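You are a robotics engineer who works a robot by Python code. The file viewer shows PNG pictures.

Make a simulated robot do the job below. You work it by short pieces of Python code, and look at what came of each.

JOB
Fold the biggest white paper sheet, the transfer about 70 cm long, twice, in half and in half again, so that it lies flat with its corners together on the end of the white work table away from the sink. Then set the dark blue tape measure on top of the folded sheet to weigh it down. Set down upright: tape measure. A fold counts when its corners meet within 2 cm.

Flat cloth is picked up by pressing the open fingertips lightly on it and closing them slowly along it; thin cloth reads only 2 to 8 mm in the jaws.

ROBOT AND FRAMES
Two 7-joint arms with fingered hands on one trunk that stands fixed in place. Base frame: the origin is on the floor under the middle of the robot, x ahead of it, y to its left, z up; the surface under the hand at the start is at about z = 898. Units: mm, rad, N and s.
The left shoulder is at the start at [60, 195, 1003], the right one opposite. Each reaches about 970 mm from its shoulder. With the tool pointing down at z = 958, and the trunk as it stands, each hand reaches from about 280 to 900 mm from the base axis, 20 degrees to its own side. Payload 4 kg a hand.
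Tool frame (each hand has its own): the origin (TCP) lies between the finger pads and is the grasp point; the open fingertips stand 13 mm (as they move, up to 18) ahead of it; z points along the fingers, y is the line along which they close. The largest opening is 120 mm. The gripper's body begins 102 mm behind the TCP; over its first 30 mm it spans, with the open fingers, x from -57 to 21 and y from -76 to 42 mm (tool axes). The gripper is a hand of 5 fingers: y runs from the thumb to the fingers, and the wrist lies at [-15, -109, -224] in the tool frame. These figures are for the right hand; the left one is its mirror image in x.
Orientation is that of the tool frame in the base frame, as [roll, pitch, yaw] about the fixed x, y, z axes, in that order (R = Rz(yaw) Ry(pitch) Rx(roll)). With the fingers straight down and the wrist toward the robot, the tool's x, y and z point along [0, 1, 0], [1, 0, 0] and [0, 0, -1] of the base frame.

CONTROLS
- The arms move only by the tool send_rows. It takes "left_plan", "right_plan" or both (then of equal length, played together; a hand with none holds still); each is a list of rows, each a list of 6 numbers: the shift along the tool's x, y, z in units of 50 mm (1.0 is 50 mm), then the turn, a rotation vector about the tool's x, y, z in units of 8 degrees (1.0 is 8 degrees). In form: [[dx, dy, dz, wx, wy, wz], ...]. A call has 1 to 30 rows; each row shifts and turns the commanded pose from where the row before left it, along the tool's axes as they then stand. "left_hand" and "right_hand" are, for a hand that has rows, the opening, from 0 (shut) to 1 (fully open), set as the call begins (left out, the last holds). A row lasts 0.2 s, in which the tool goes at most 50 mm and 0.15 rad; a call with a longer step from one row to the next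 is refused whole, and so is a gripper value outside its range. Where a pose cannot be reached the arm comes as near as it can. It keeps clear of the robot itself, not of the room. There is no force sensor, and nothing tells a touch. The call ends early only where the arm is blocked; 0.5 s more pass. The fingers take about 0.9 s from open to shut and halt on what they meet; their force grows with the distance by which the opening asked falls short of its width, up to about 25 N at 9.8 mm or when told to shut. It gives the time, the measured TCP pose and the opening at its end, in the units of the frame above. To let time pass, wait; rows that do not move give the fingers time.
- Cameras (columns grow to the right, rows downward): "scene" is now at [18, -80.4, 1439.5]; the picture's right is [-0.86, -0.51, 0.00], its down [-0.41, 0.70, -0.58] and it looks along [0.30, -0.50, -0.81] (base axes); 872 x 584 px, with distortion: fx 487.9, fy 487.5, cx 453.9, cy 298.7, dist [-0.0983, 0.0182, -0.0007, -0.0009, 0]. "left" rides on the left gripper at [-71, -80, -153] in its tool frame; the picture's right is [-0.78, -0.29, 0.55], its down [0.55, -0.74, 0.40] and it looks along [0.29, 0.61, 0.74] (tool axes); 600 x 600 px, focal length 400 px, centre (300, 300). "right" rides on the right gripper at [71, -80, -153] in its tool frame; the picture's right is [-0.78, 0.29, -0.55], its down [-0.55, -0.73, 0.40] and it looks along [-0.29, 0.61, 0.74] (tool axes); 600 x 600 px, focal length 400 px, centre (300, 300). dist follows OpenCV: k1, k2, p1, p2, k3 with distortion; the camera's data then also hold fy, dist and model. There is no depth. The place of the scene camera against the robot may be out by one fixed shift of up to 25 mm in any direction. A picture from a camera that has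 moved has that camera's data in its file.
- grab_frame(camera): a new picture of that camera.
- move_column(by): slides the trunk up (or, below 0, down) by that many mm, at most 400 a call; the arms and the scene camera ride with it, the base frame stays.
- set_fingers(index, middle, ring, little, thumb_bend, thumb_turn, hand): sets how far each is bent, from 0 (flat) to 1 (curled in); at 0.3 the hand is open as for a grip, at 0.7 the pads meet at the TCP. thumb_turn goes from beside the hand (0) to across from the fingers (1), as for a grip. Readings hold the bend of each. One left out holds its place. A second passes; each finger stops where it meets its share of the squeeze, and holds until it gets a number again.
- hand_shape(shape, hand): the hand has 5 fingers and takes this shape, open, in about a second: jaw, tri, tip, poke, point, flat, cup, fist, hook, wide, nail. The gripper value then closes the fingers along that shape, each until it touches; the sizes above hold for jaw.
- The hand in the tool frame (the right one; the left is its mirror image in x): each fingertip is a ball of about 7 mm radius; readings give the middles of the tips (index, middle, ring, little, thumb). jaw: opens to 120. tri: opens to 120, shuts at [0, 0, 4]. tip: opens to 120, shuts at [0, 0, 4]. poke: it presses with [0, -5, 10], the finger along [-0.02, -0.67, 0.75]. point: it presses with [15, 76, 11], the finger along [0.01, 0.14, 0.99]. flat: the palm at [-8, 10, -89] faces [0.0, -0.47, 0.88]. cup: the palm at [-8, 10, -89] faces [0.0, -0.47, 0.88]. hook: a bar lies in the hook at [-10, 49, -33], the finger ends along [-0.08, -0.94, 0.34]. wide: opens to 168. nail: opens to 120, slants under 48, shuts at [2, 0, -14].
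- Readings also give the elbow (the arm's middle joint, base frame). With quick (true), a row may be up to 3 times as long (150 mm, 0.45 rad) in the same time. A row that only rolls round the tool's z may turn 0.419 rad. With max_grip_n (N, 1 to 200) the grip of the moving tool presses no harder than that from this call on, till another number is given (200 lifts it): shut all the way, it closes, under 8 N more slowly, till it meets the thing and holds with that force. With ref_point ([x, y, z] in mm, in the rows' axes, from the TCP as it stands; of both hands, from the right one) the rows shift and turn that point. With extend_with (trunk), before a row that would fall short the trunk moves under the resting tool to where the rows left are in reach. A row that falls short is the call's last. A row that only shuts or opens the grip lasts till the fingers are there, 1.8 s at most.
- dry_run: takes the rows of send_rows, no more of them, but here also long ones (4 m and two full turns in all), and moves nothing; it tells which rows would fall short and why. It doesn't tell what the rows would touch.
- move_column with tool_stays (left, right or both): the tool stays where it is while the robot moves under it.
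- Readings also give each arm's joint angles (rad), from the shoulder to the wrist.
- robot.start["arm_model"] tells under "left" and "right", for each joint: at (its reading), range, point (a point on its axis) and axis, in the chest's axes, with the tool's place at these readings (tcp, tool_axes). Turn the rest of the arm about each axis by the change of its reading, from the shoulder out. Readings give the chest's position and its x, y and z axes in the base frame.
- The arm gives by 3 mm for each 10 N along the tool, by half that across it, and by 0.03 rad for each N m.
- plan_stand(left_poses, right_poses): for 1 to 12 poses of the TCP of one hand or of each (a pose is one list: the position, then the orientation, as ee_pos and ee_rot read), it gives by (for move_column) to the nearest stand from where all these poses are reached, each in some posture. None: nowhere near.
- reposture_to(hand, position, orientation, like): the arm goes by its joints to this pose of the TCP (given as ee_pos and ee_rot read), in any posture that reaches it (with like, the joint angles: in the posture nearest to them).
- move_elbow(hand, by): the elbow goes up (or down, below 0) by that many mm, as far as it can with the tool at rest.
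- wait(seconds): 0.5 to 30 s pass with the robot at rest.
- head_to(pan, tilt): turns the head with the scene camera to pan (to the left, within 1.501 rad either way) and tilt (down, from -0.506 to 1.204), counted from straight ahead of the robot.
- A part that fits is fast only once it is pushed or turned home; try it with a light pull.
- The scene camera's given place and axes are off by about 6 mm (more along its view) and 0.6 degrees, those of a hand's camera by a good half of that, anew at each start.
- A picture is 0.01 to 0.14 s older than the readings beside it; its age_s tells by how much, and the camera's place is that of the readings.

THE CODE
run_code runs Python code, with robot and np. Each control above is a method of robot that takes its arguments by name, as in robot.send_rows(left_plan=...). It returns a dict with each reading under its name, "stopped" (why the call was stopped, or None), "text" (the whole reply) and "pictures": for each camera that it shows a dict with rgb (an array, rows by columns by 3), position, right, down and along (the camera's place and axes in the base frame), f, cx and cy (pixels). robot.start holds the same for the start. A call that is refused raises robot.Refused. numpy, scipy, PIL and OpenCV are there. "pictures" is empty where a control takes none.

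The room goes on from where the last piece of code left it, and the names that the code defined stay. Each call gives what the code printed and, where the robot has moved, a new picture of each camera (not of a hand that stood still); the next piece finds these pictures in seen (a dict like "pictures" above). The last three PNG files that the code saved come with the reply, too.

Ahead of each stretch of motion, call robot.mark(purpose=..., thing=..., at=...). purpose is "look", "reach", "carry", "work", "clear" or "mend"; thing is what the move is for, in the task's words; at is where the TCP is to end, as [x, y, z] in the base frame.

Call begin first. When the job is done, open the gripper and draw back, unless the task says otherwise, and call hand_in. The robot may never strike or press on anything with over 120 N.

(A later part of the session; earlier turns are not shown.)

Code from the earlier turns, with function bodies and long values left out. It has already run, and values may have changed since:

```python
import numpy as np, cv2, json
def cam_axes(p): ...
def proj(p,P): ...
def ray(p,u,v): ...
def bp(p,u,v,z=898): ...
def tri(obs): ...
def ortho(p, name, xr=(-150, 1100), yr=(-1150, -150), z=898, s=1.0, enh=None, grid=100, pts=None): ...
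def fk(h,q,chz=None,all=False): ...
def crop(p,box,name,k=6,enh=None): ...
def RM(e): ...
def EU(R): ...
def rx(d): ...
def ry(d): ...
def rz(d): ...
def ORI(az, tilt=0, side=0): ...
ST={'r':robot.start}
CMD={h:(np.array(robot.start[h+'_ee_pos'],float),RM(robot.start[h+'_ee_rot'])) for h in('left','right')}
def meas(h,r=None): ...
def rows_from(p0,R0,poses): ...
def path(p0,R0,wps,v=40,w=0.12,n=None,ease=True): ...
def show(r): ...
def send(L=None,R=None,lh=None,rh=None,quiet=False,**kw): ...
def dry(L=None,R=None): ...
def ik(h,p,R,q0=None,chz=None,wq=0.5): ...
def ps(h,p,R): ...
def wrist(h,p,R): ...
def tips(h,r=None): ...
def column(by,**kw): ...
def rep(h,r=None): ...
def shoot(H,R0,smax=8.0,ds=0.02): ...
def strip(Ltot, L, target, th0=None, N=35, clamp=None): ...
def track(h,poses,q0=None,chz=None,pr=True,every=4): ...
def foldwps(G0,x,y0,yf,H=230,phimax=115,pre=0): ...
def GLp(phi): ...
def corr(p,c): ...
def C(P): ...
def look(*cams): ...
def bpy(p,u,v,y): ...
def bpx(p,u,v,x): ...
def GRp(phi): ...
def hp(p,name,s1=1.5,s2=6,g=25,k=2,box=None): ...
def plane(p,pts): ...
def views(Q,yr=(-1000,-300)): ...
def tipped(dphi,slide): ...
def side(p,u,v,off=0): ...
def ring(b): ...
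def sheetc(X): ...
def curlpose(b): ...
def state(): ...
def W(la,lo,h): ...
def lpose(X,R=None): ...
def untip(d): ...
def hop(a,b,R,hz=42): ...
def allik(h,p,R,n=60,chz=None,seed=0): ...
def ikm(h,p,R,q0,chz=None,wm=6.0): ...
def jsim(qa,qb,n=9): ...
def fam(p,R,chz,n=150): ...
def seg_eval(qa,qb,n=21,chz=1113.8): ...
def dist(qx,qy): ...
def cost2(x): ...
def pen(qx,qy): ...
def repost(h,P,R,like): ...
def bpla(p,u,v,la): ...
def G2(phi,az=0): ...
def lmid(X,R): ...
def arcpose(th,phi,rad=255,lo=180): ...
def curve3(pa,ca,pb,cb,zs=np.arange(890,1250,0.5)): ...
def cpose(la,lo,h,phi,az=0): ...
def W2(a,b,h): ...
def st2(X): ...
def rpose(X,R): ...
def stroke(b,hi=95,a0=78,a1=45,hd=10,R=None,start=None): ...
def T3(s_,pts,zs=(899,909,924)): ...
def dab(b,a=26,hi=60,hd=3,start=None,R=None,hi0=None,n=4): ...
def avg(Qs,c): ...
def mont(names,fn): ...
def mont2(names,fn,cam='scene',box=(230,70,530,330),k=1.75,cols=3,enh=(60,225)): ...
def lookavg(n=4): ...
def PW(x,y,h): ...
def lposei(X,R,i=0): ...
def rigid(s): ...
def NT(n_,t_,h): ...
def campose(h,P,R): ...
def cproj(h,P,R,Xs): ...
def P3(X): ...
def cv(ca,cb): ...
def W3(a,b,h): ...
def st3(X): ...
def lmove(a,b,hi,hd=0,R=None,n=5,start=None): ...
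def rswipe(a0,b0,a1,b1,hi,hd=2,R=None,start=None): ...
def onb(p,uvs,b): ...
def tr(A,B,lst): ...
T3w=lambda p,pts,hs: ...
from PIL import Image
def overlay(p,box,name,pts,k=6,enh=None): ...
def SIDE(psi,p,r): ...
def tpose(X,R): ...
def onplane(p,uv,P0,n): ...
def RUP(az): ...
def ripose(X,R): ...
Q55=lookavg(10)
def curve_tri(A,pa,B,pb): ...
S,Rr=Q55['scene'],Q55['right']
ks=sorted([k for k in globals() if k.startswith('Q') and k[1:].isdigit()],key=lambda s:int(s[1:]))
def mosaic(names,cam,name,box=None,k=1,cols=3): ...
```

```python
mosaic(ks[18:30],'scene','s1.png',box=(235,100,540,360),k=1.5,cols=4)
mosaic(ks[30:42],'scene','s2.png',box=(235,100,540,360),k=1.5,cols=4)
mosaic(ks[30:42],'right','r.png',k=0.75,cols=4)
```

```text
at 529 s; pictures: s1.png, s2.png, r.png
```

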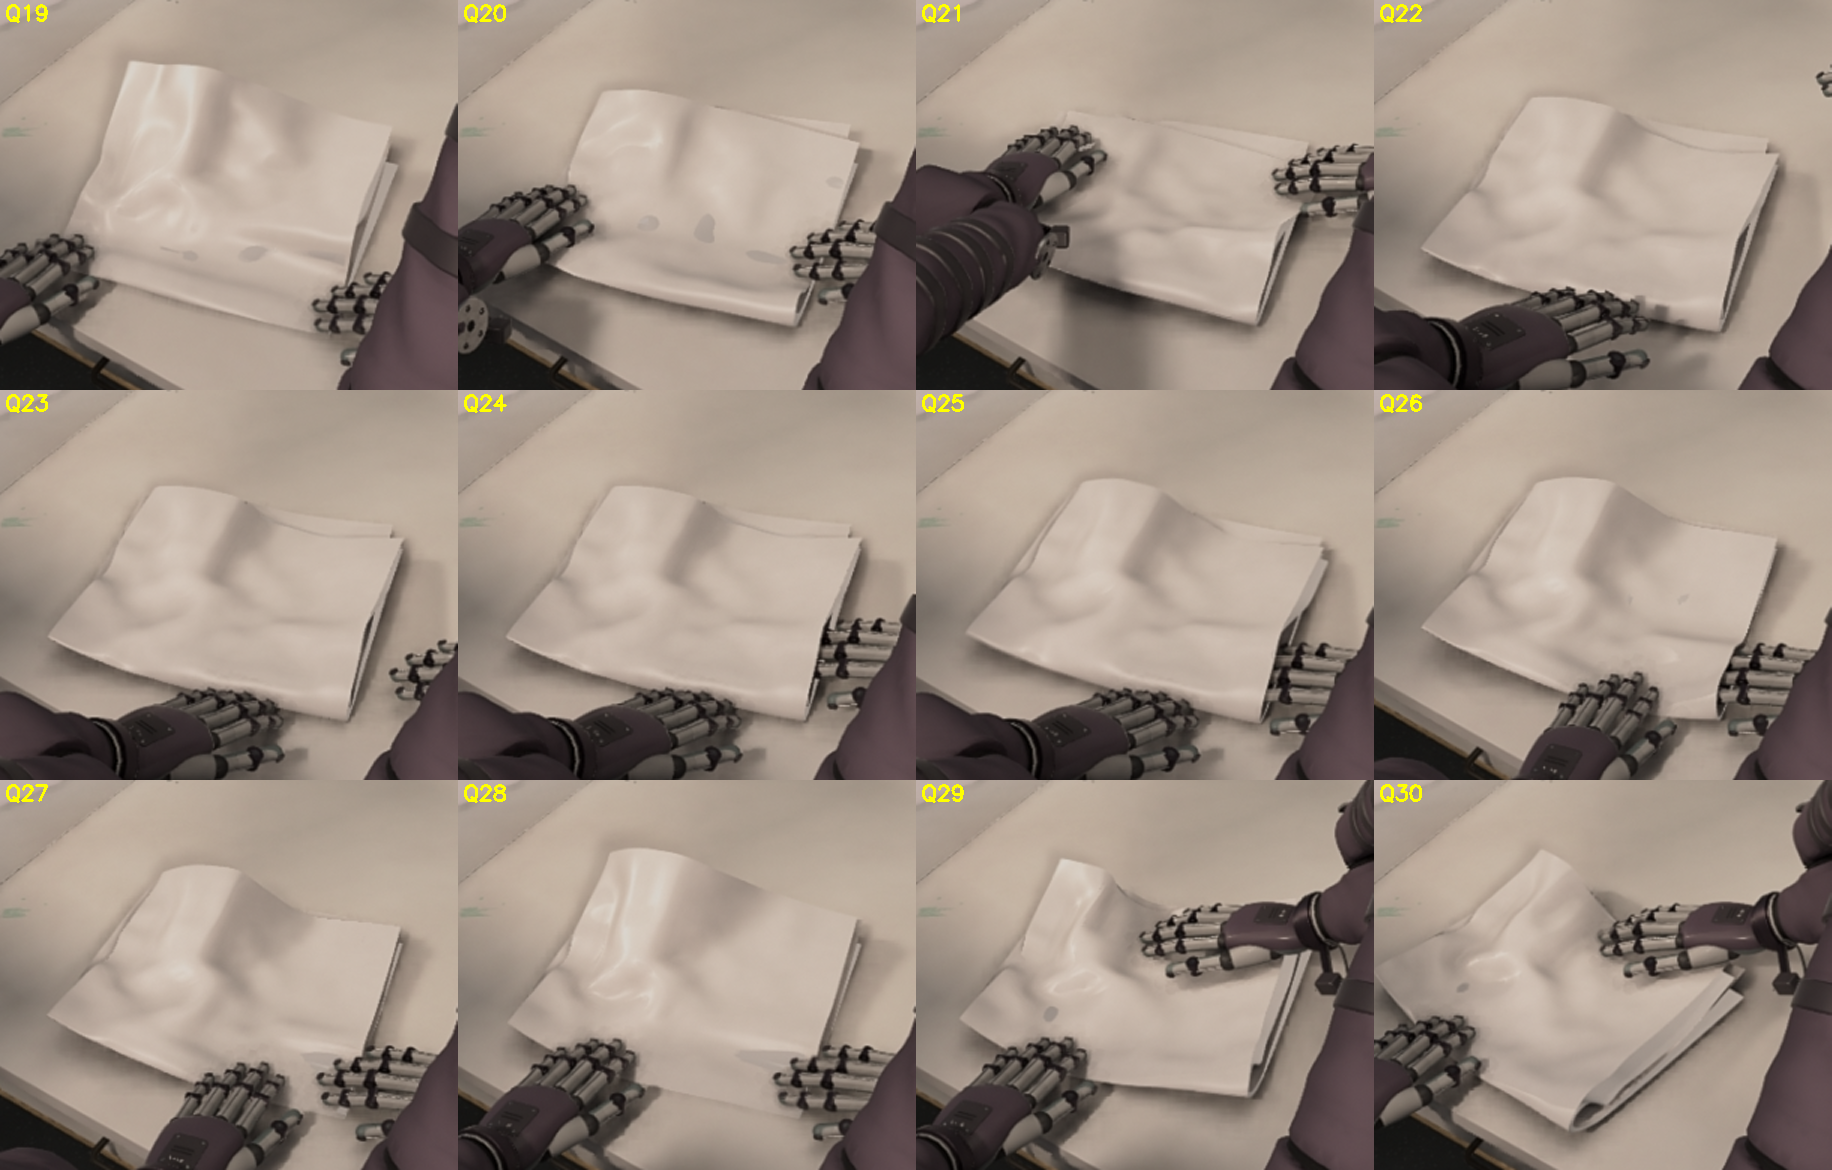

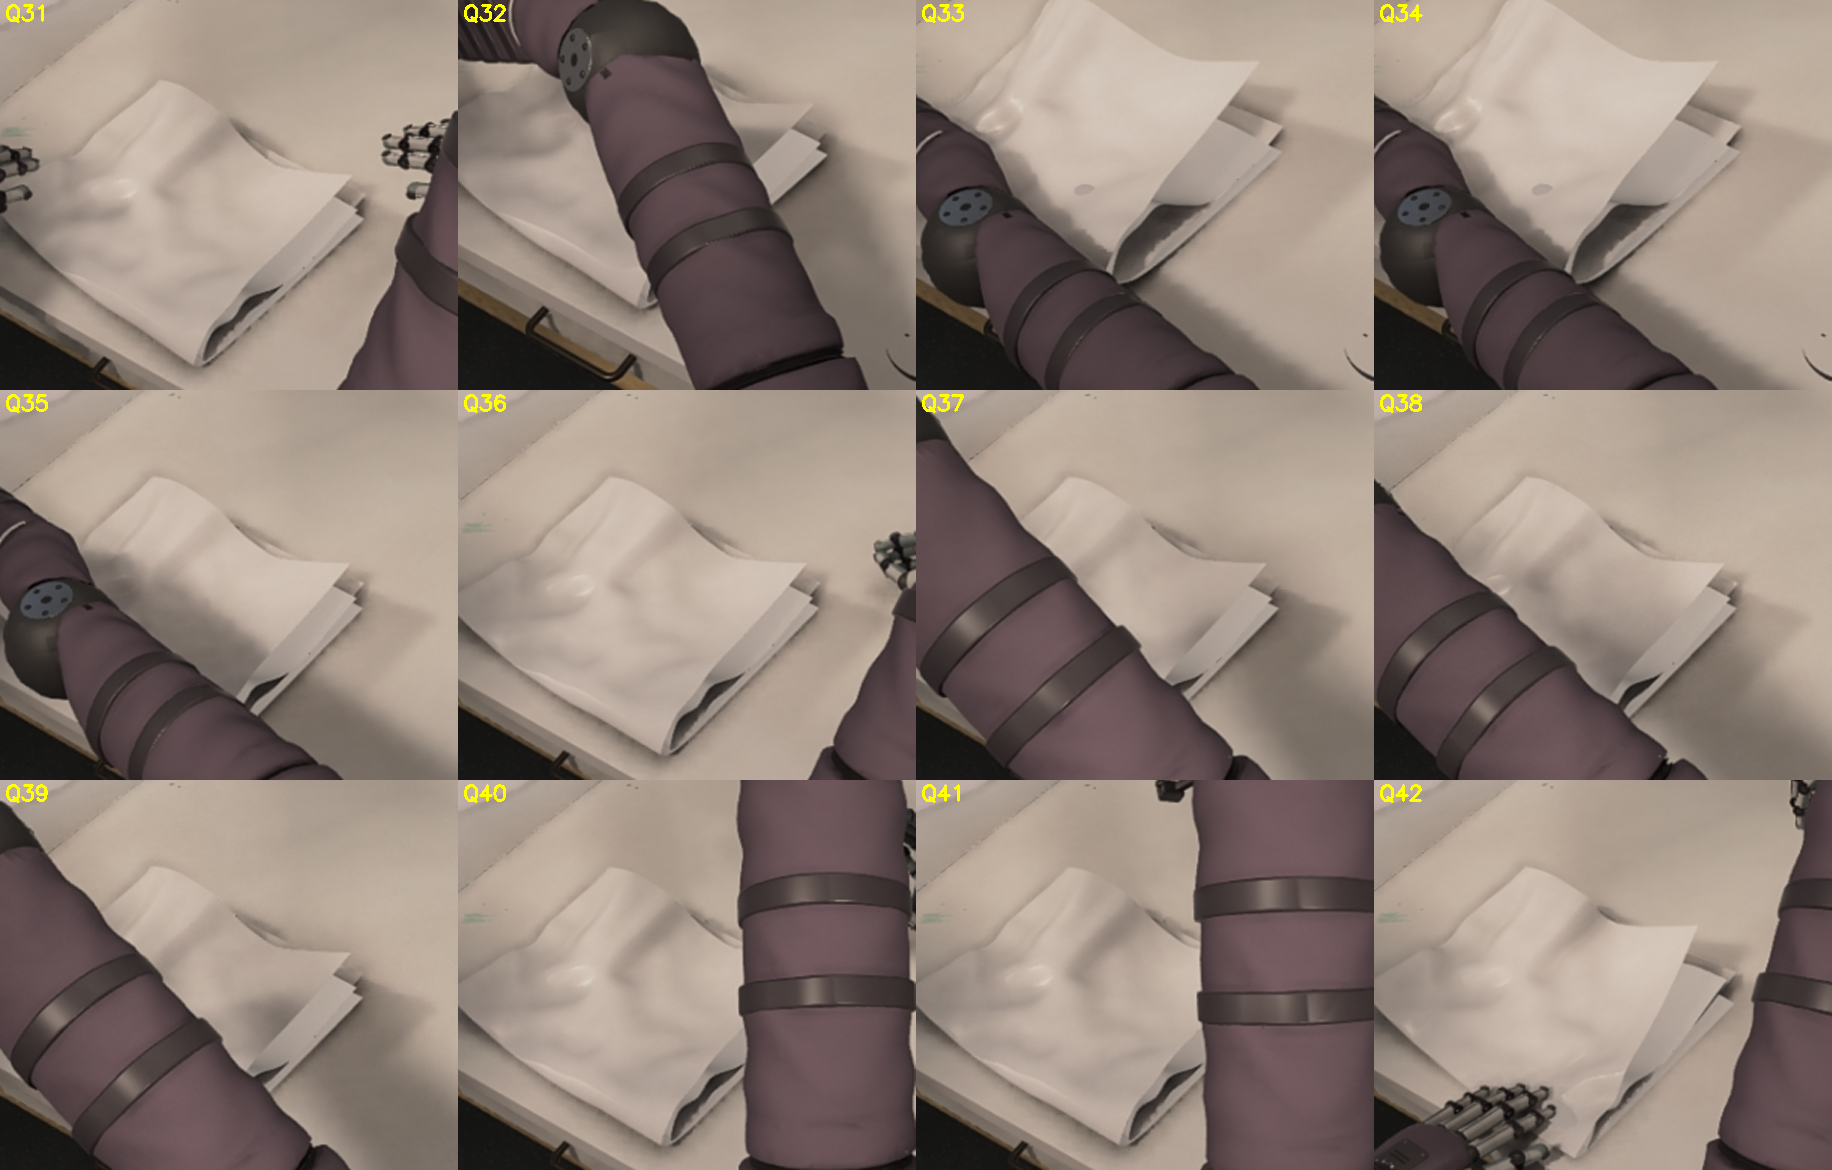

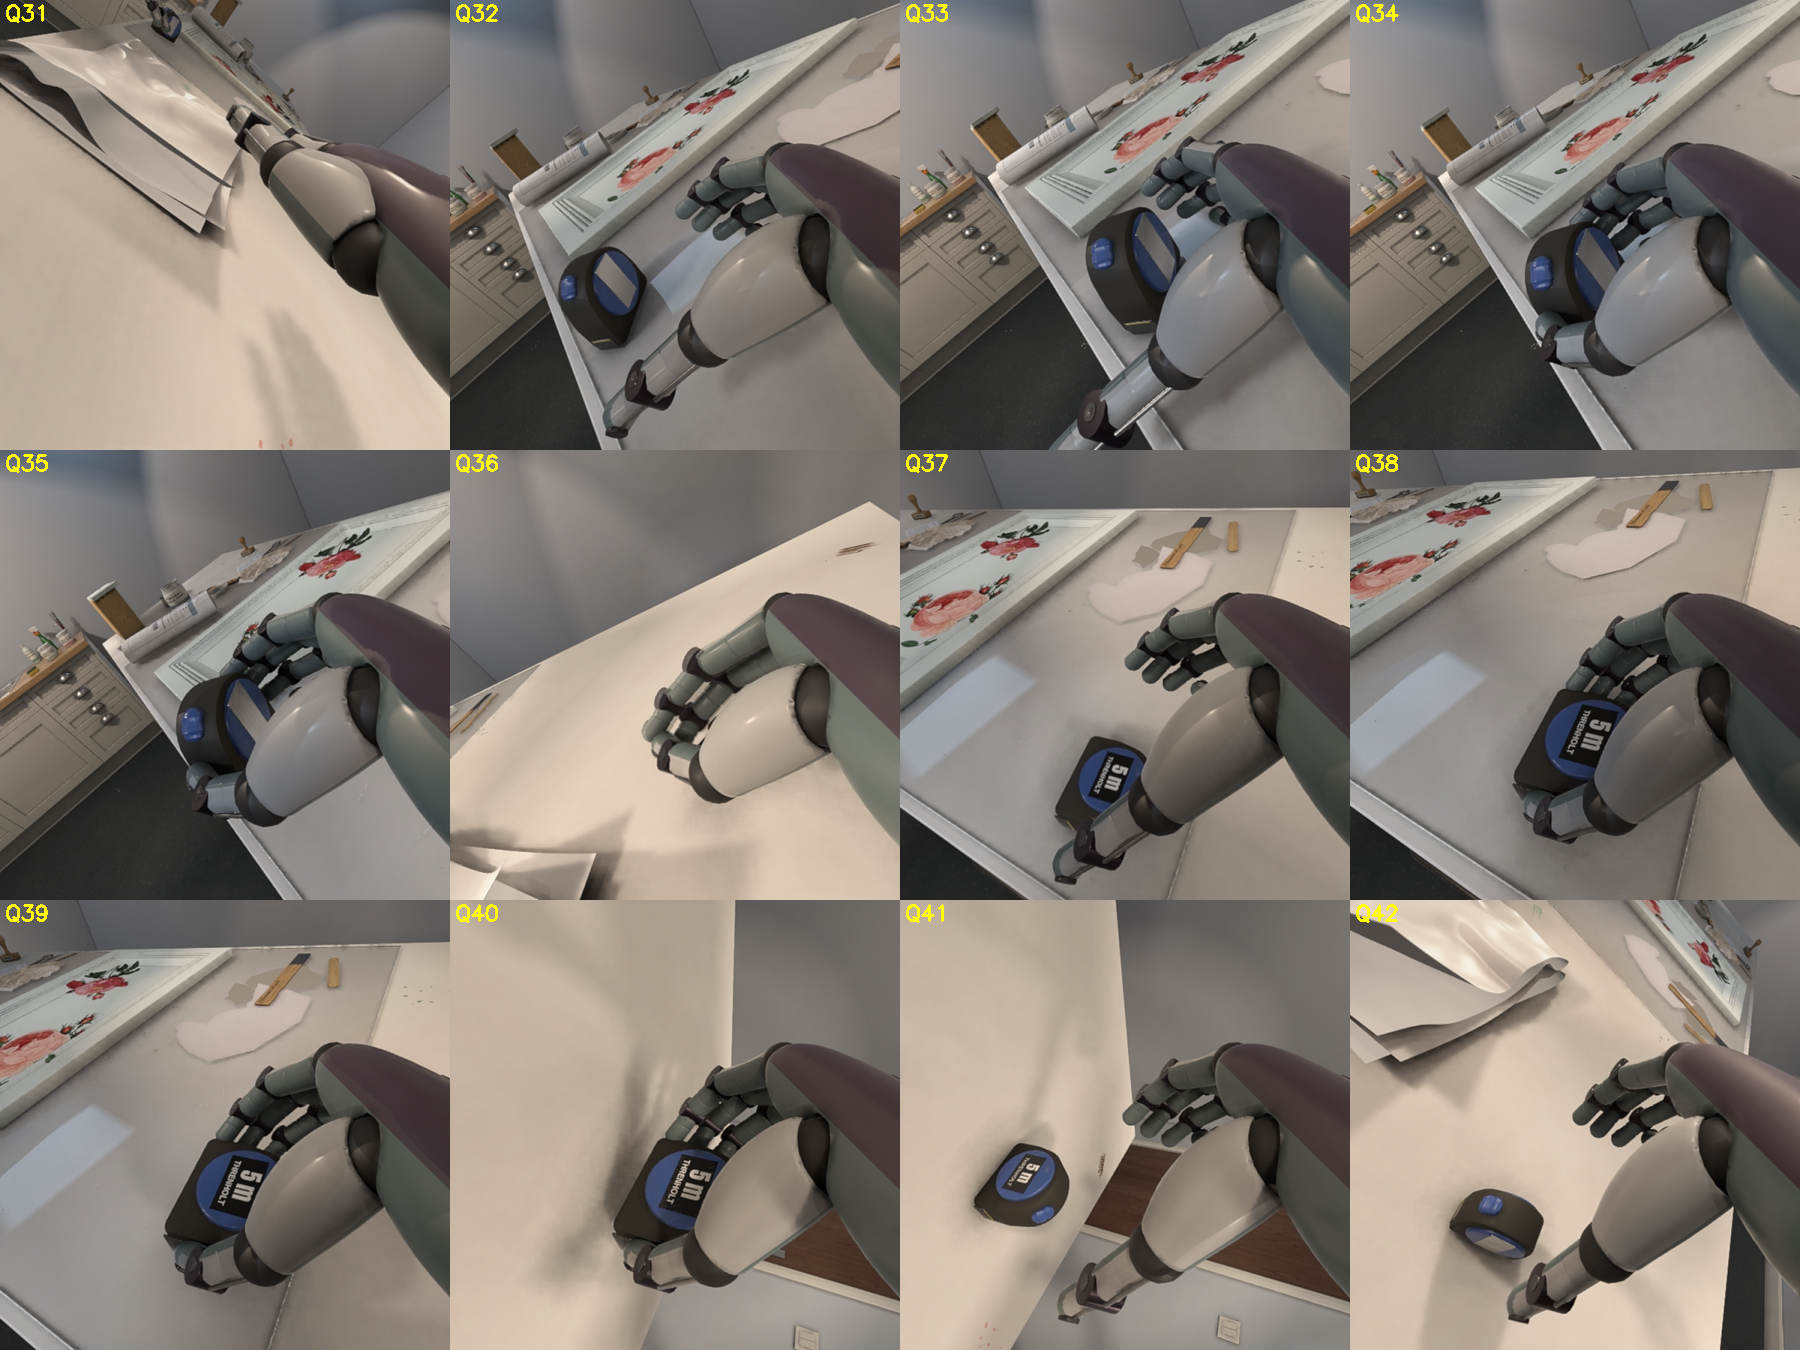

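```python
RLl=ORI(-85,15)
wp=[lpose(W3(2,316,45),ORI(-97,3)),lpose(W3(30,300,105),ORI(-93,7)),lpose(W3(115,268,108),ORI(-87,13)),lpose(W3(145,263,65),RLl),lpose(W3(163,263,26),RLl)]
L=path(*CMD['left'],wp,v=28)
print(len(L)); dry(L=L)
robot.mark(purpose='mend',thing='paper sheet',at=L[-1][0].tolist())
r=send(L=L)
print([st3(t) for t in tips('left')]); print([st3(t) for t in tips('right')])
Q56=lookavg(4)
crop(Q56['scene'],(235,100,540,360),'s.png',k=4)
Image.fromarray(Q56['right']['rgb']).resize((1200,1200),Image.BICUBIC).save('r.png')
Image.fromarray(Q56['left']['rgb']).resize((1200,1200),Image.BICUBIC).save('l.png')
```

```text
12
left [ 340.4 -464.8  874.2] [2.878 0.006 0.088] w 114.2 err [2.3 1.4 6.2] 0.4 q [-1.    1.21  0.16  1.59 -0.42 -0.18 -0.05] elb [ 241.  -47. 1306.]
right [ 232.5 -663.3  903.2] [-3.117 -0.111  1.566] w 43.9 err [ 0.8 -1.6  3.2] 1.7 q [ 1.54  0.34  0.27  1.65  0.6   0.86 -1.7 ] elb [  73. -444. 1374.]
clock 531.9 chest [0.4, -2.4, 1123.1] stopped None
[array([146.6, 282.4,  31.1]), array([161.5, 259.1,  26.6]), array([152.5, 236.4,  30. ]), array([127. , 211.9,  37.6]), array([ 97.3, 311.7,  46.1])]
[array([231. , 283.7,  28.3]), array([253.9, 277.9,  18.4]), array([264.9, 316.2,   4.7]), array([294. , 321.4,  30.9]), array([193.1, 318.9,  60.3])]
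at 532 s; pictures: scene, left, s.png, r.png, l.png
```

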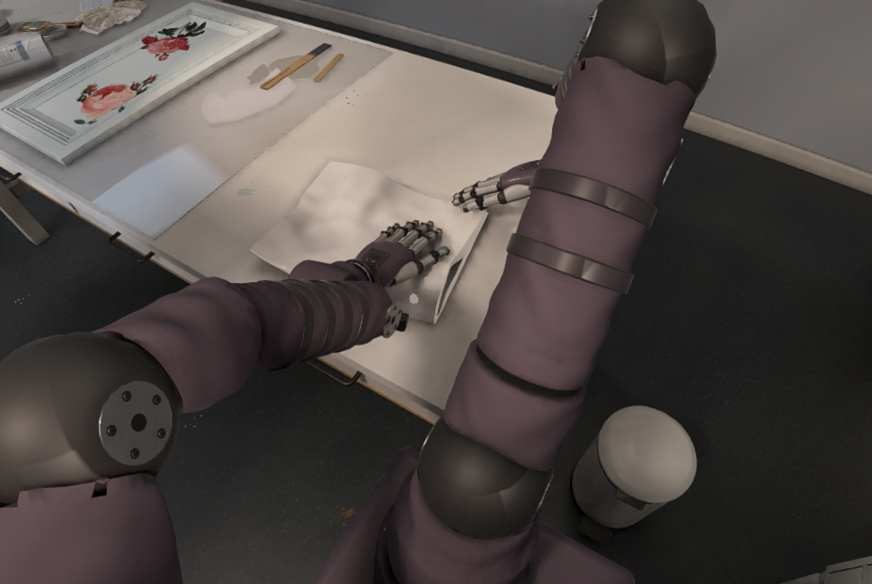

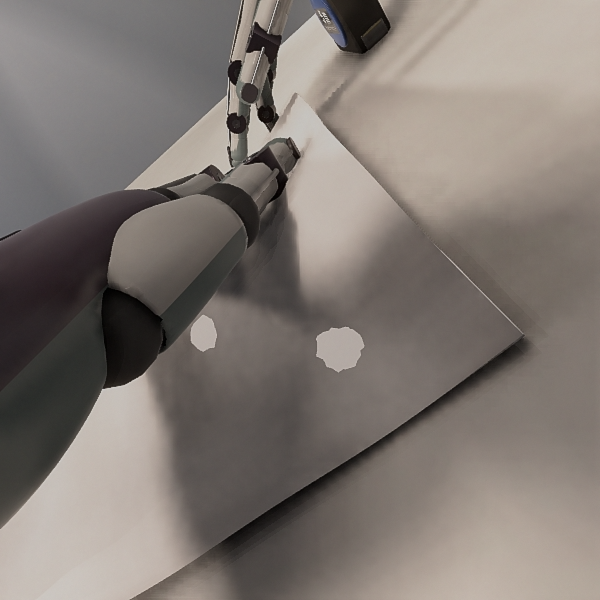

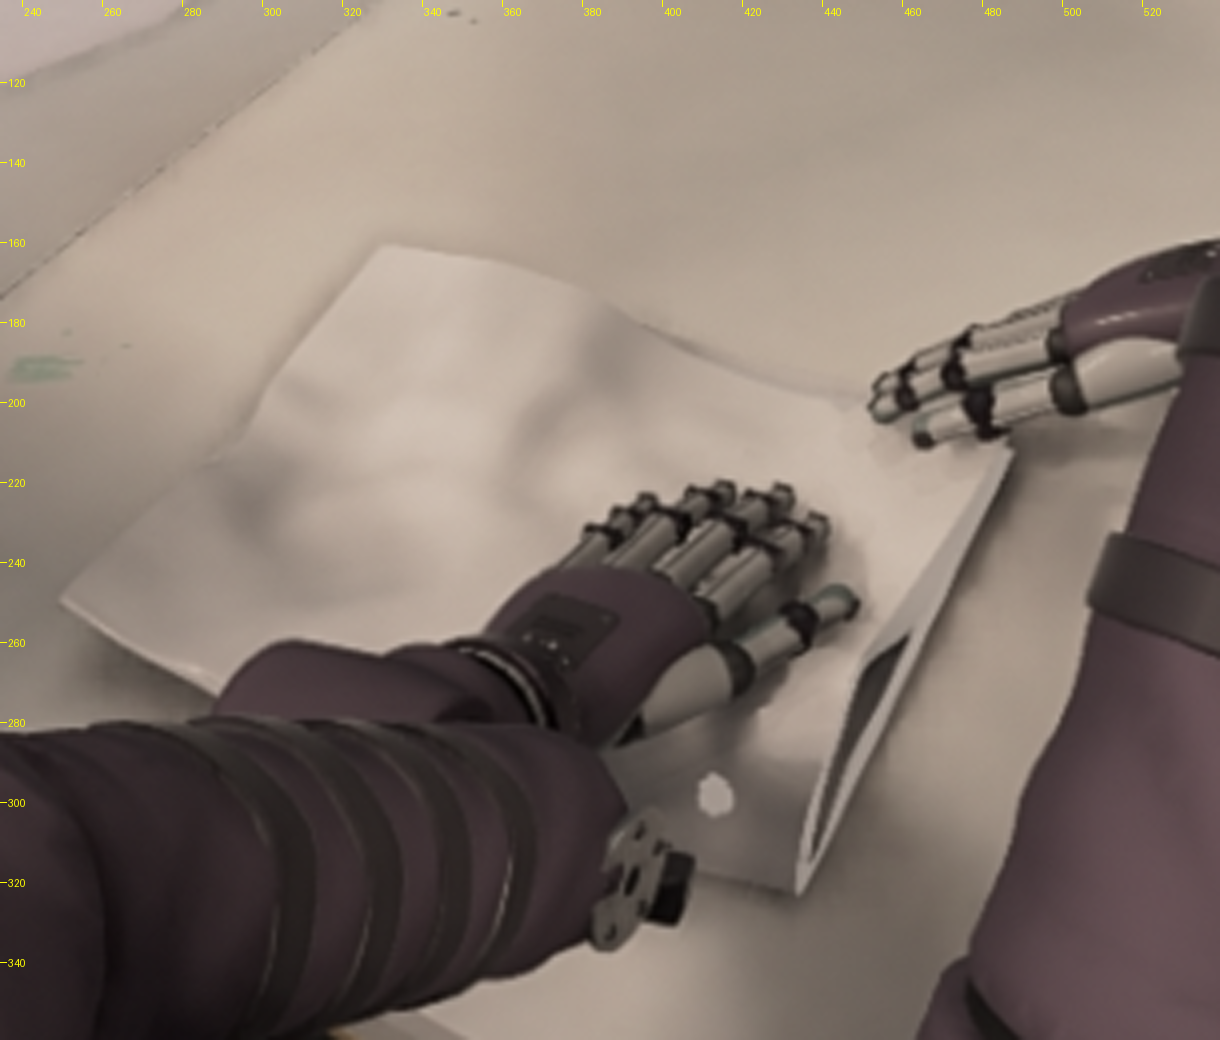

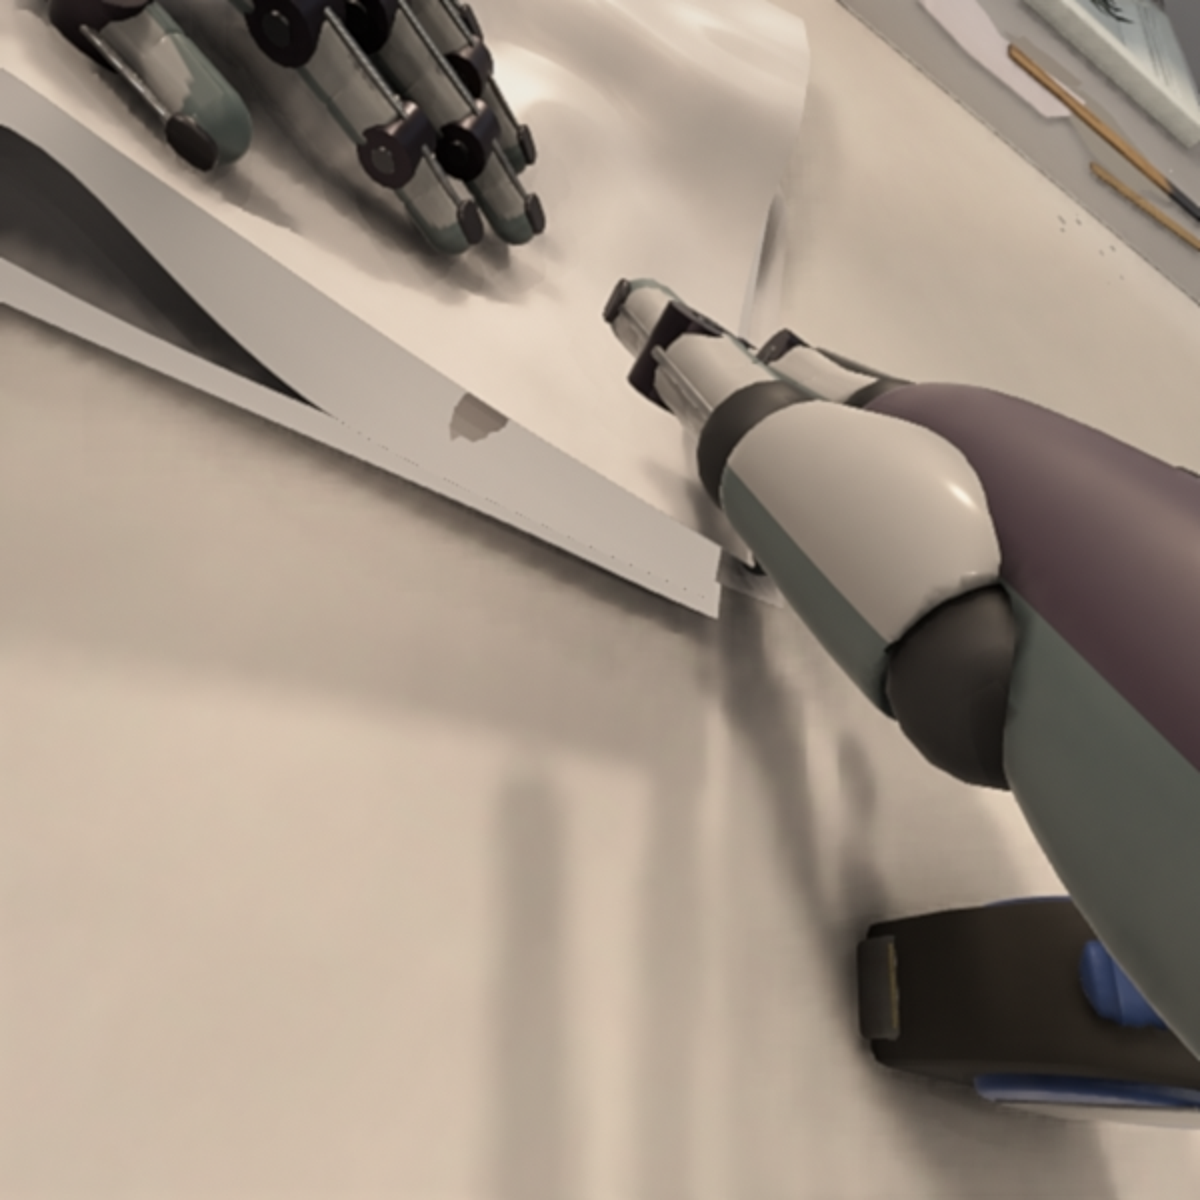

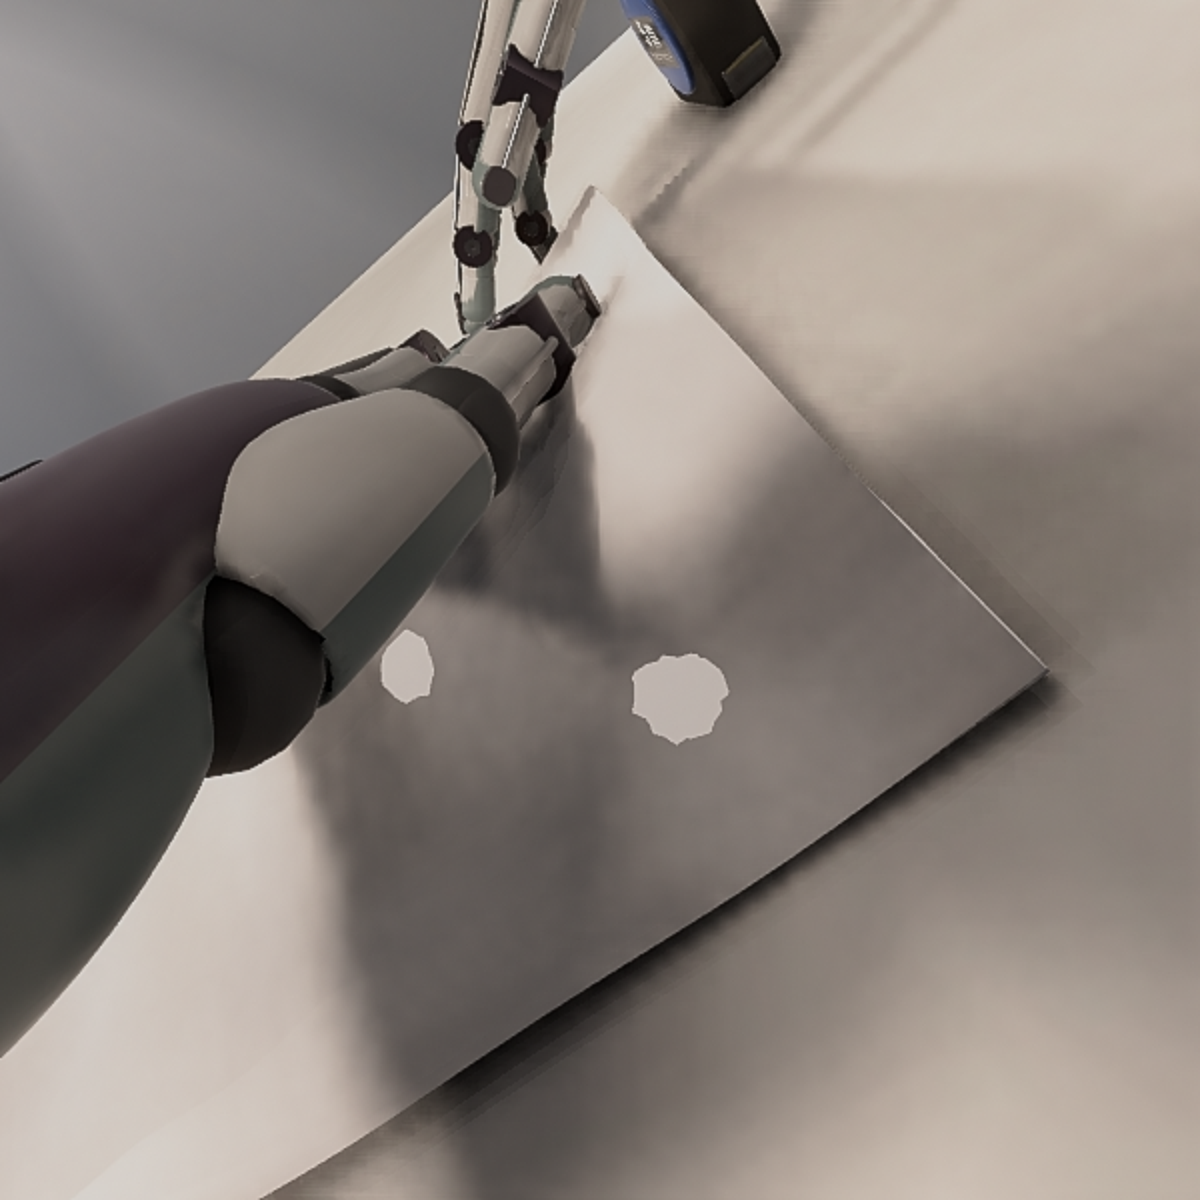

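```python
Q56=lookavg(8)
crop(Q56['right'],(290,230,420,330),'r.png',k=9,enh=(60,220))
crop(Q56['scene'],(450,185,510,245),'s.png',k=16,enh=(60,220))
crop(Q56['left'],(250,60,370,160),'l.png',k=9,enh=(110,240))
```

```text
at 532 s; pictures: r.png, s.png, l.png
```

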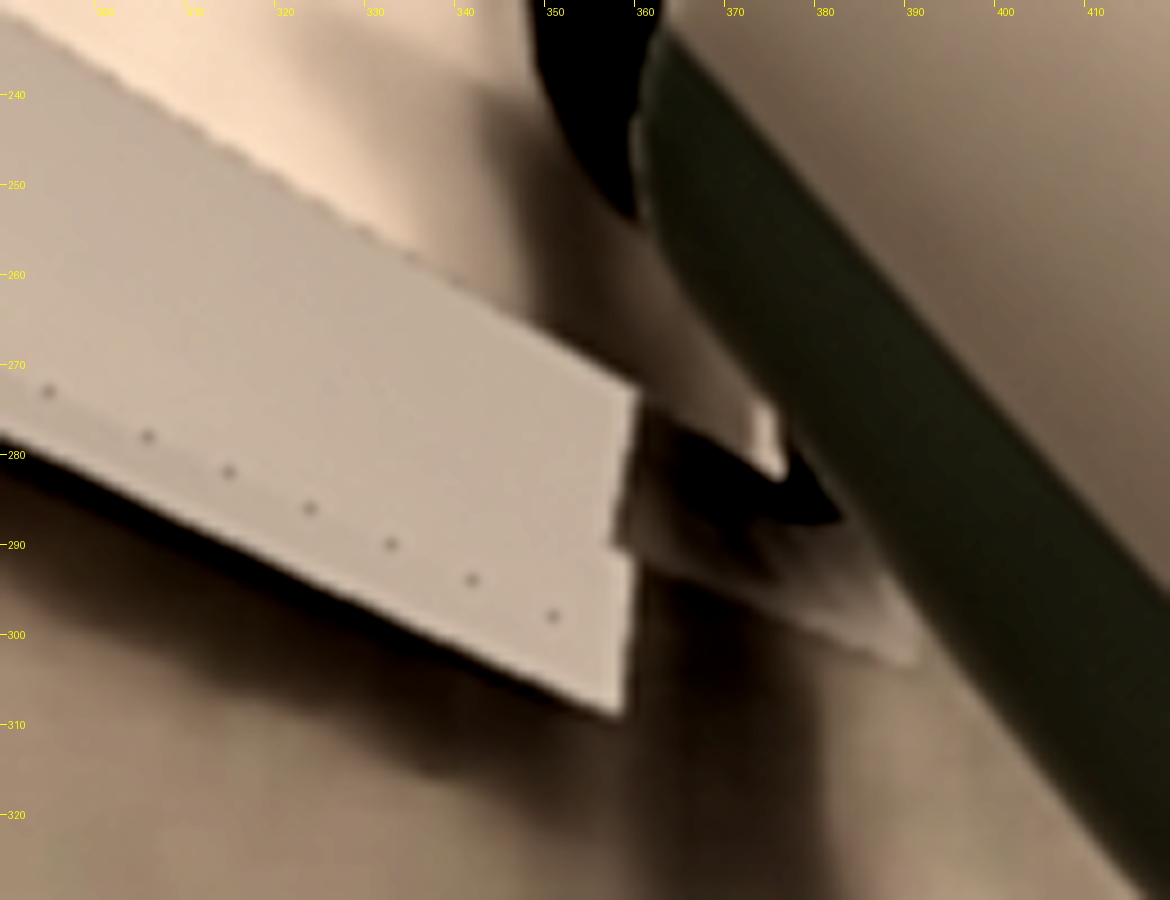

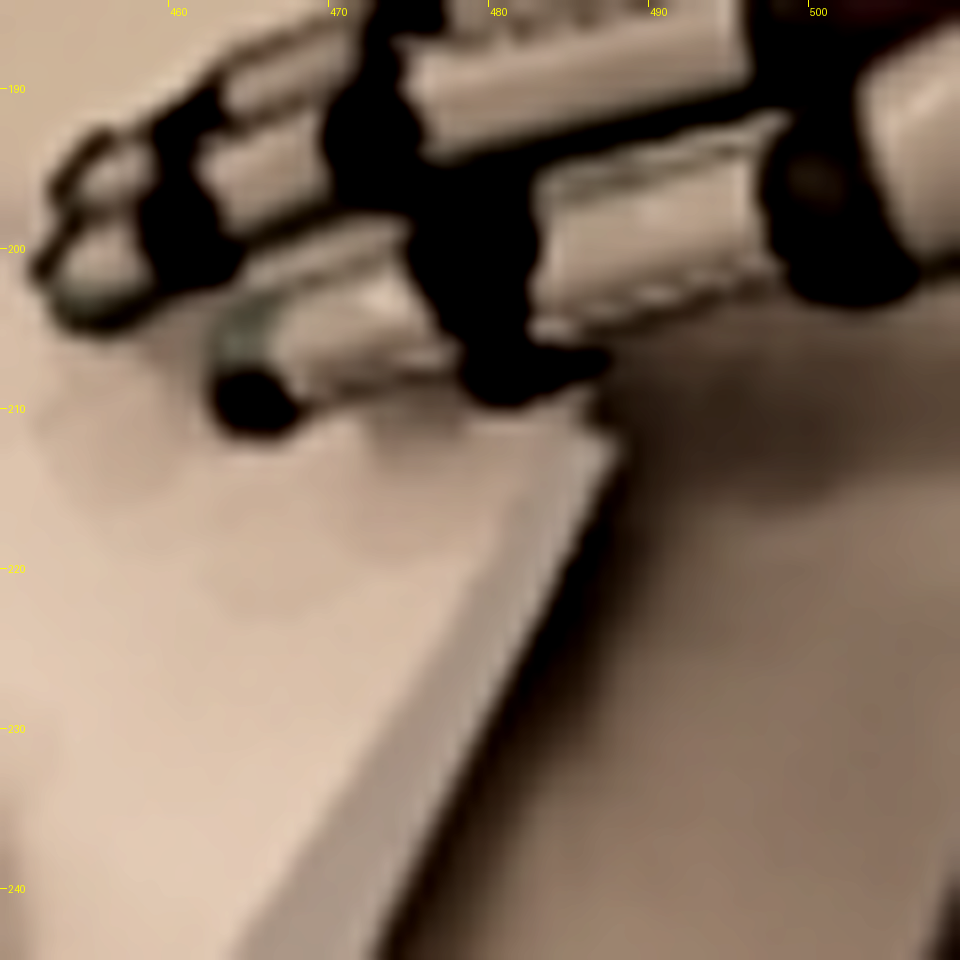

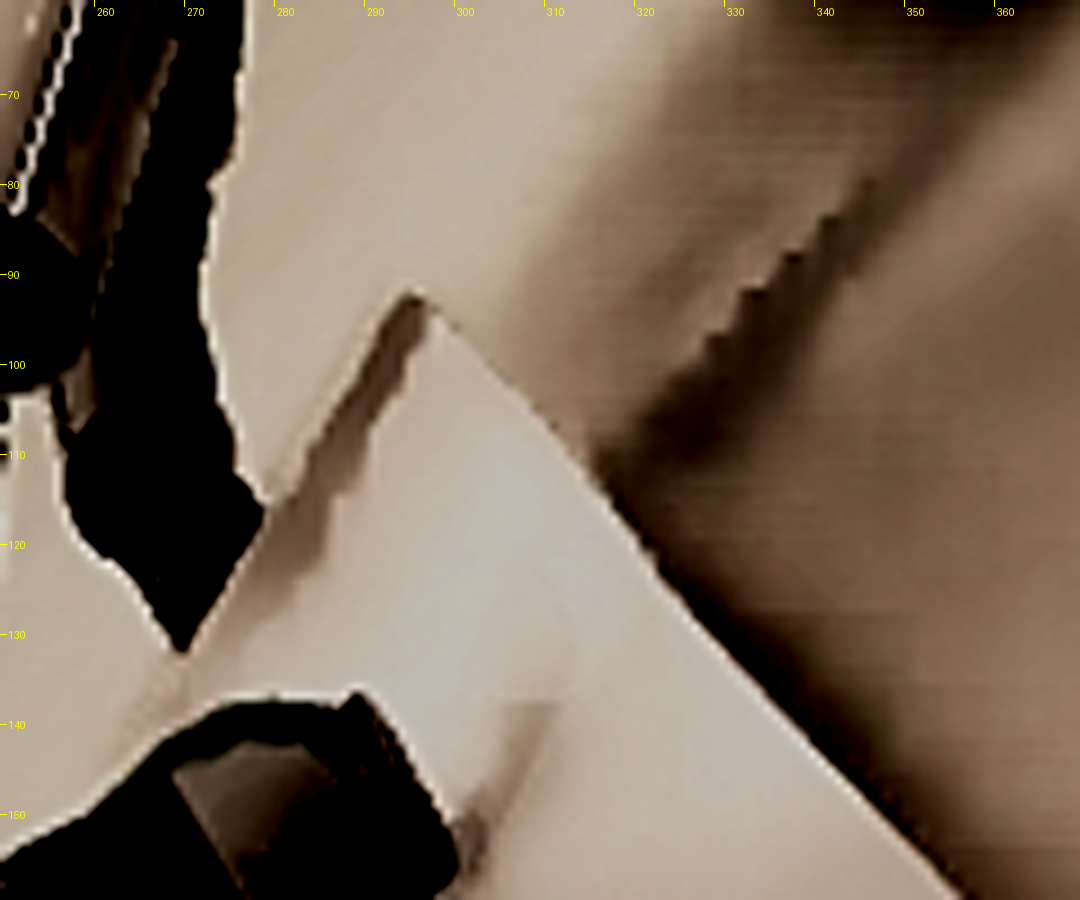

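```python
S,Rr,Ll=Q56['scene'],Q56['right'],Q56['left']
tr(Ll,Rr,[('B2c',(295.5,92),(376.5,283))])
tr(S,Rr,[('B1c',(488.5,212),(358.7,309.5))])
T3w(Rr,[('B1c',(358.7,309.5)),('T2c',(356.5,301)),('T2e',(360.5,272.5)),('T1c',(391.5,303.5)),('B2c',(376.5,283))],[0,2,4,8,16,22])
T3w(Rr,[('B1e',(290,278)),('B1e',(150,215)),('T2e',(295,273)),('T1e',(160,203))],[0,2,4,8])
```

```text
B2c [244.2 343.6  28.6] [[-1.2, -0.2], [-1.2, 1.4]]
B1c [252.7 341.3   1.6] [[0.1, 0.3], [0.8, -0.4]]
B1c [[253.0, 341.0, 0.0], [252.0, 342.0, 2.0], [251.0, 344.0, 4.0], [248.0, 347.0, 8.0], [243.0, 353.0, 16.0], [240.0, 357.0, 22.0]]
T2c [[251.0, 336.0, 0.0], [250.0, 337.0, 2.0], [249.0, 339.0, 4.0], [246.0, 342.0, 8.0], [242.0, 348.0, 16.0], [238.0, 353.0, 22.0]]
T2e [[252.0, 314.0, 0.0], [251.0, 316.0, 2.0], [250.0, 318.0, 4.0], [247.0, 321.0, 8.0], [243.0, 329.0, 16.0], [239.0, 334.0, 22.0]]
T1c [[276.0, 326.0, 0.0], [274.0, 328.0, 2.0], [273.0, 330.0, 4.0], [270.0, 333.0, 8.0], [264.0, 340.0, 16.0], [260.0, 345.0, 22.0]]
B2c [[264.0, 316.0, 0.0], [263.0, 318.0, 2.0], [262.0, 320.0, 4.0], [259.0, 324.0, 8.0], [253.0, 331.0, 16.0], [249.0, 336.0, 22.0]]
B1e [[208.0, 339.0, 0.0], [208.0, 341.0, 2.0], [207.0, 342.0, 4.0], [206.0, 345.0, 8.0]]
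B1e [[132.0, 337.0, 0.0], [132.0, 339.0, 2.0], [132.0, 340.0, 4.0], [133.0, 344.0, 8.0]]
T2e [[211.0, 335.0, 0.0], [210.0, 336.0, 2.0], [209.0, 338.0, 4.0], [208.0, 341.0, 8.0]]
T1e [[133.0, 328.0, 0.0], [134.0, 330.0, 2.0], [134.0, 331.0, 4.0], [134.0, 335.0, 8.0]]
at 532 s; pictures: none, as the robot has not moved
```

```python
tl=tips('left')
overlay(Rr,(40,20,300,200),'r.png',[(n,t) for n,t in zip('imrlt',tl)],k=4)
overlay(S,(370,200,500,330),'s.png',[(n,t) for n,t in zip('imrlt',tl)]+[('p',W3(158,339,2))],k=8)
print('B2'); _=curve_tri(S,[(482,216),(476,226),(469,238),(462,248),(455,258)],Rr,[(0,35),(60,77),(150,140),(230,195),(290,231),(360,272),(376,283)])
print('B1'); _=curve_tri(S,[(485,219),(477,236),(468,254),(459,271)],Rr,[(0,151),(150,215),(290,278),(358.7,309.5)])
```

```text
B2
(482, 216) [208.  341.1  32.9] 0.2 [318. 248.]
(476, 226) [178.9 339.5  35.1] 0.0 [265. 216.]
(469, 238) [141.7 339.1  41.8] 0.1 [189. 167.]
(462, 248) [112.4 336.8  46.5] 0.0 [120. 119.]
(455, 258) [ 83.8 334.8  51.7] 0.1 [41. 64.]
B1
(485, 219) [2.346e+02 3.401e+02 2.000e-01] 0.0 [331. 297.]
(477, 236) [186.4 340.3   2.2] 0.2 [254. 262.]
(468, 254) [140.5 338.9   1.8] 0.1 [168. 223.]
(459, 271) [101.7 336.   -1.8] 0.1 [ 87. 188.]
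at 532 s; pictures: r.png, s.png
```

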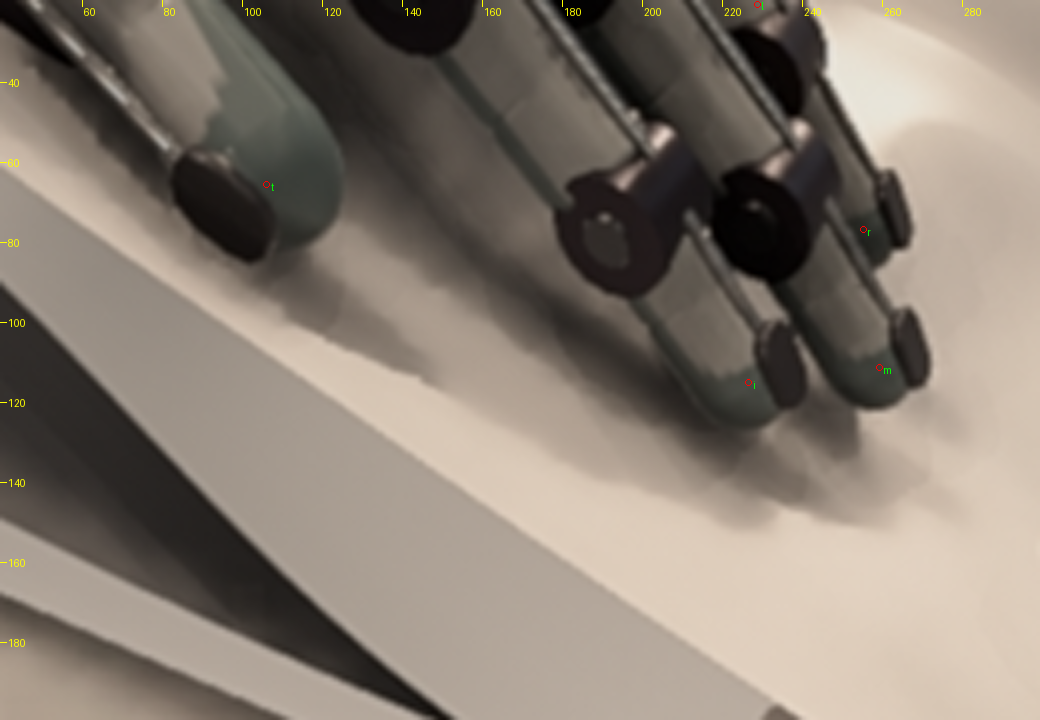

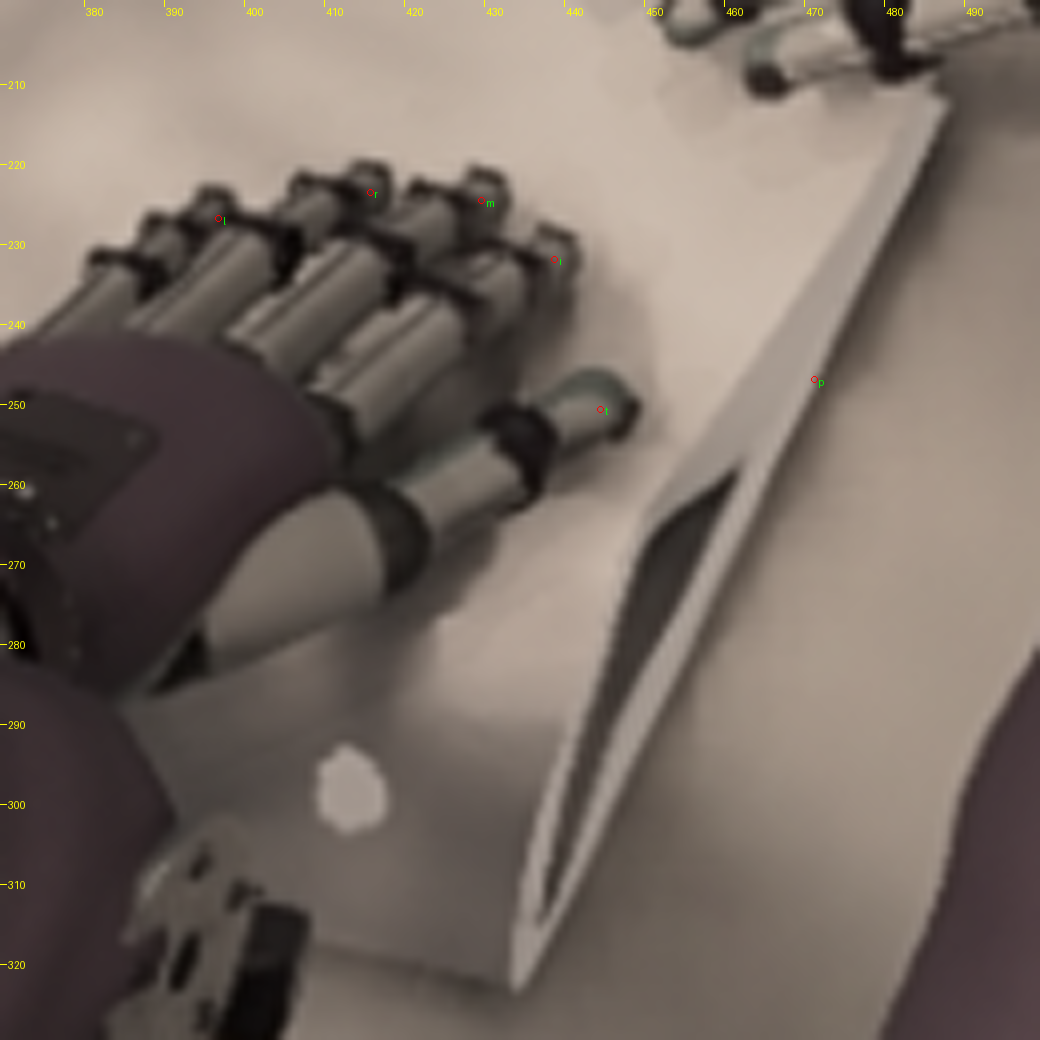

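```python
for s in (8,-8):
    R=ORI(-85,10,s); print(s,(np.array(ST['r']['left_fingertips'])@R.T)[:,2].round(1))
itL=np.array(ST['r']['left_fingertips'][0])
def lipose(X,R): return (np.array(X,float)-R@itL-np.array([2.3,1.4,5.0]),R)
sd=8 if (np.array(ST['r']['left_fingertips'])@ORI(-85,10,8).T)[0,2]<(np.array(ST['r']['left_fingertips'])@ORI(-85,10,-8).T)[0,2] else -8
RLp=ORI(-85,10,sd)
L=path(*CMD['left'],[lipose(W3(147,290,47),ORI(-85,13,sd/2)),lipose(W3(152,326,50),RLp)],v=15)
robot.mark(purpose='mend',thing='paper sheet',at=L[-1][0].tolist())
r=send(L=L)
r=robot.set_fingers(index=0.08,hand='left'); ST['r']=r
print(r['left_bend'],r['left_fingertips']); print([st3(t) for t in tips('left')])
Q57=lookavg(3)
crop(Q57['scene'],(370,170,520,330),'s.png',k=6)
crop(Q57['right'],(0,0,430,330),'r.png',k=3)
```

```text
8 [44.2 42.1 49.5 62.6 58.2]
-8 [47.7 38.9 40.3 47.3 70.9]
left [ 300.7 -474.2  906.4] [ 2.963 -0.134  0.112] w 114.2 err [ 1.1 -0.3  6.6] 0.2 q [-1.34  1.16 -0.09  1.58 -0.22 -0.1   0.  ] elb [ 140.  -77. 1337.]
right [ 231.5 -662.9  903.4] [-3.115 -0.112  1.563] w 43.9 err [-0.2 -1.2  3.4] 1.6 q [ 1.54  0.33  0.27  1.65  0.6   0.86 -1.7 ] elb [  75. -446. 1372.]
clock 533.8 chest [-0.2, -2.4, 1123.2] stopped None
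[0.08, 0.0, 0.0, 0.0, 0.34, 0.0] [[-9.3, 106.0, -14.9], [11.8, 128.1, -18.7], [33.6, 118.4, -25.0], [55.8, 93.9, -39.6], [-46.3, 75.7, -52.7]]
[array([145.1, 321.8,  39.2]), array([167.4, 303.3,  49.7]), array([158.1, 281.7,  57.1]), array([132.7, 259.4,  70. ]), array([106. , 360.4,  65.7])]
at 535 s; pictures: scene, left, s.png, r.png
```

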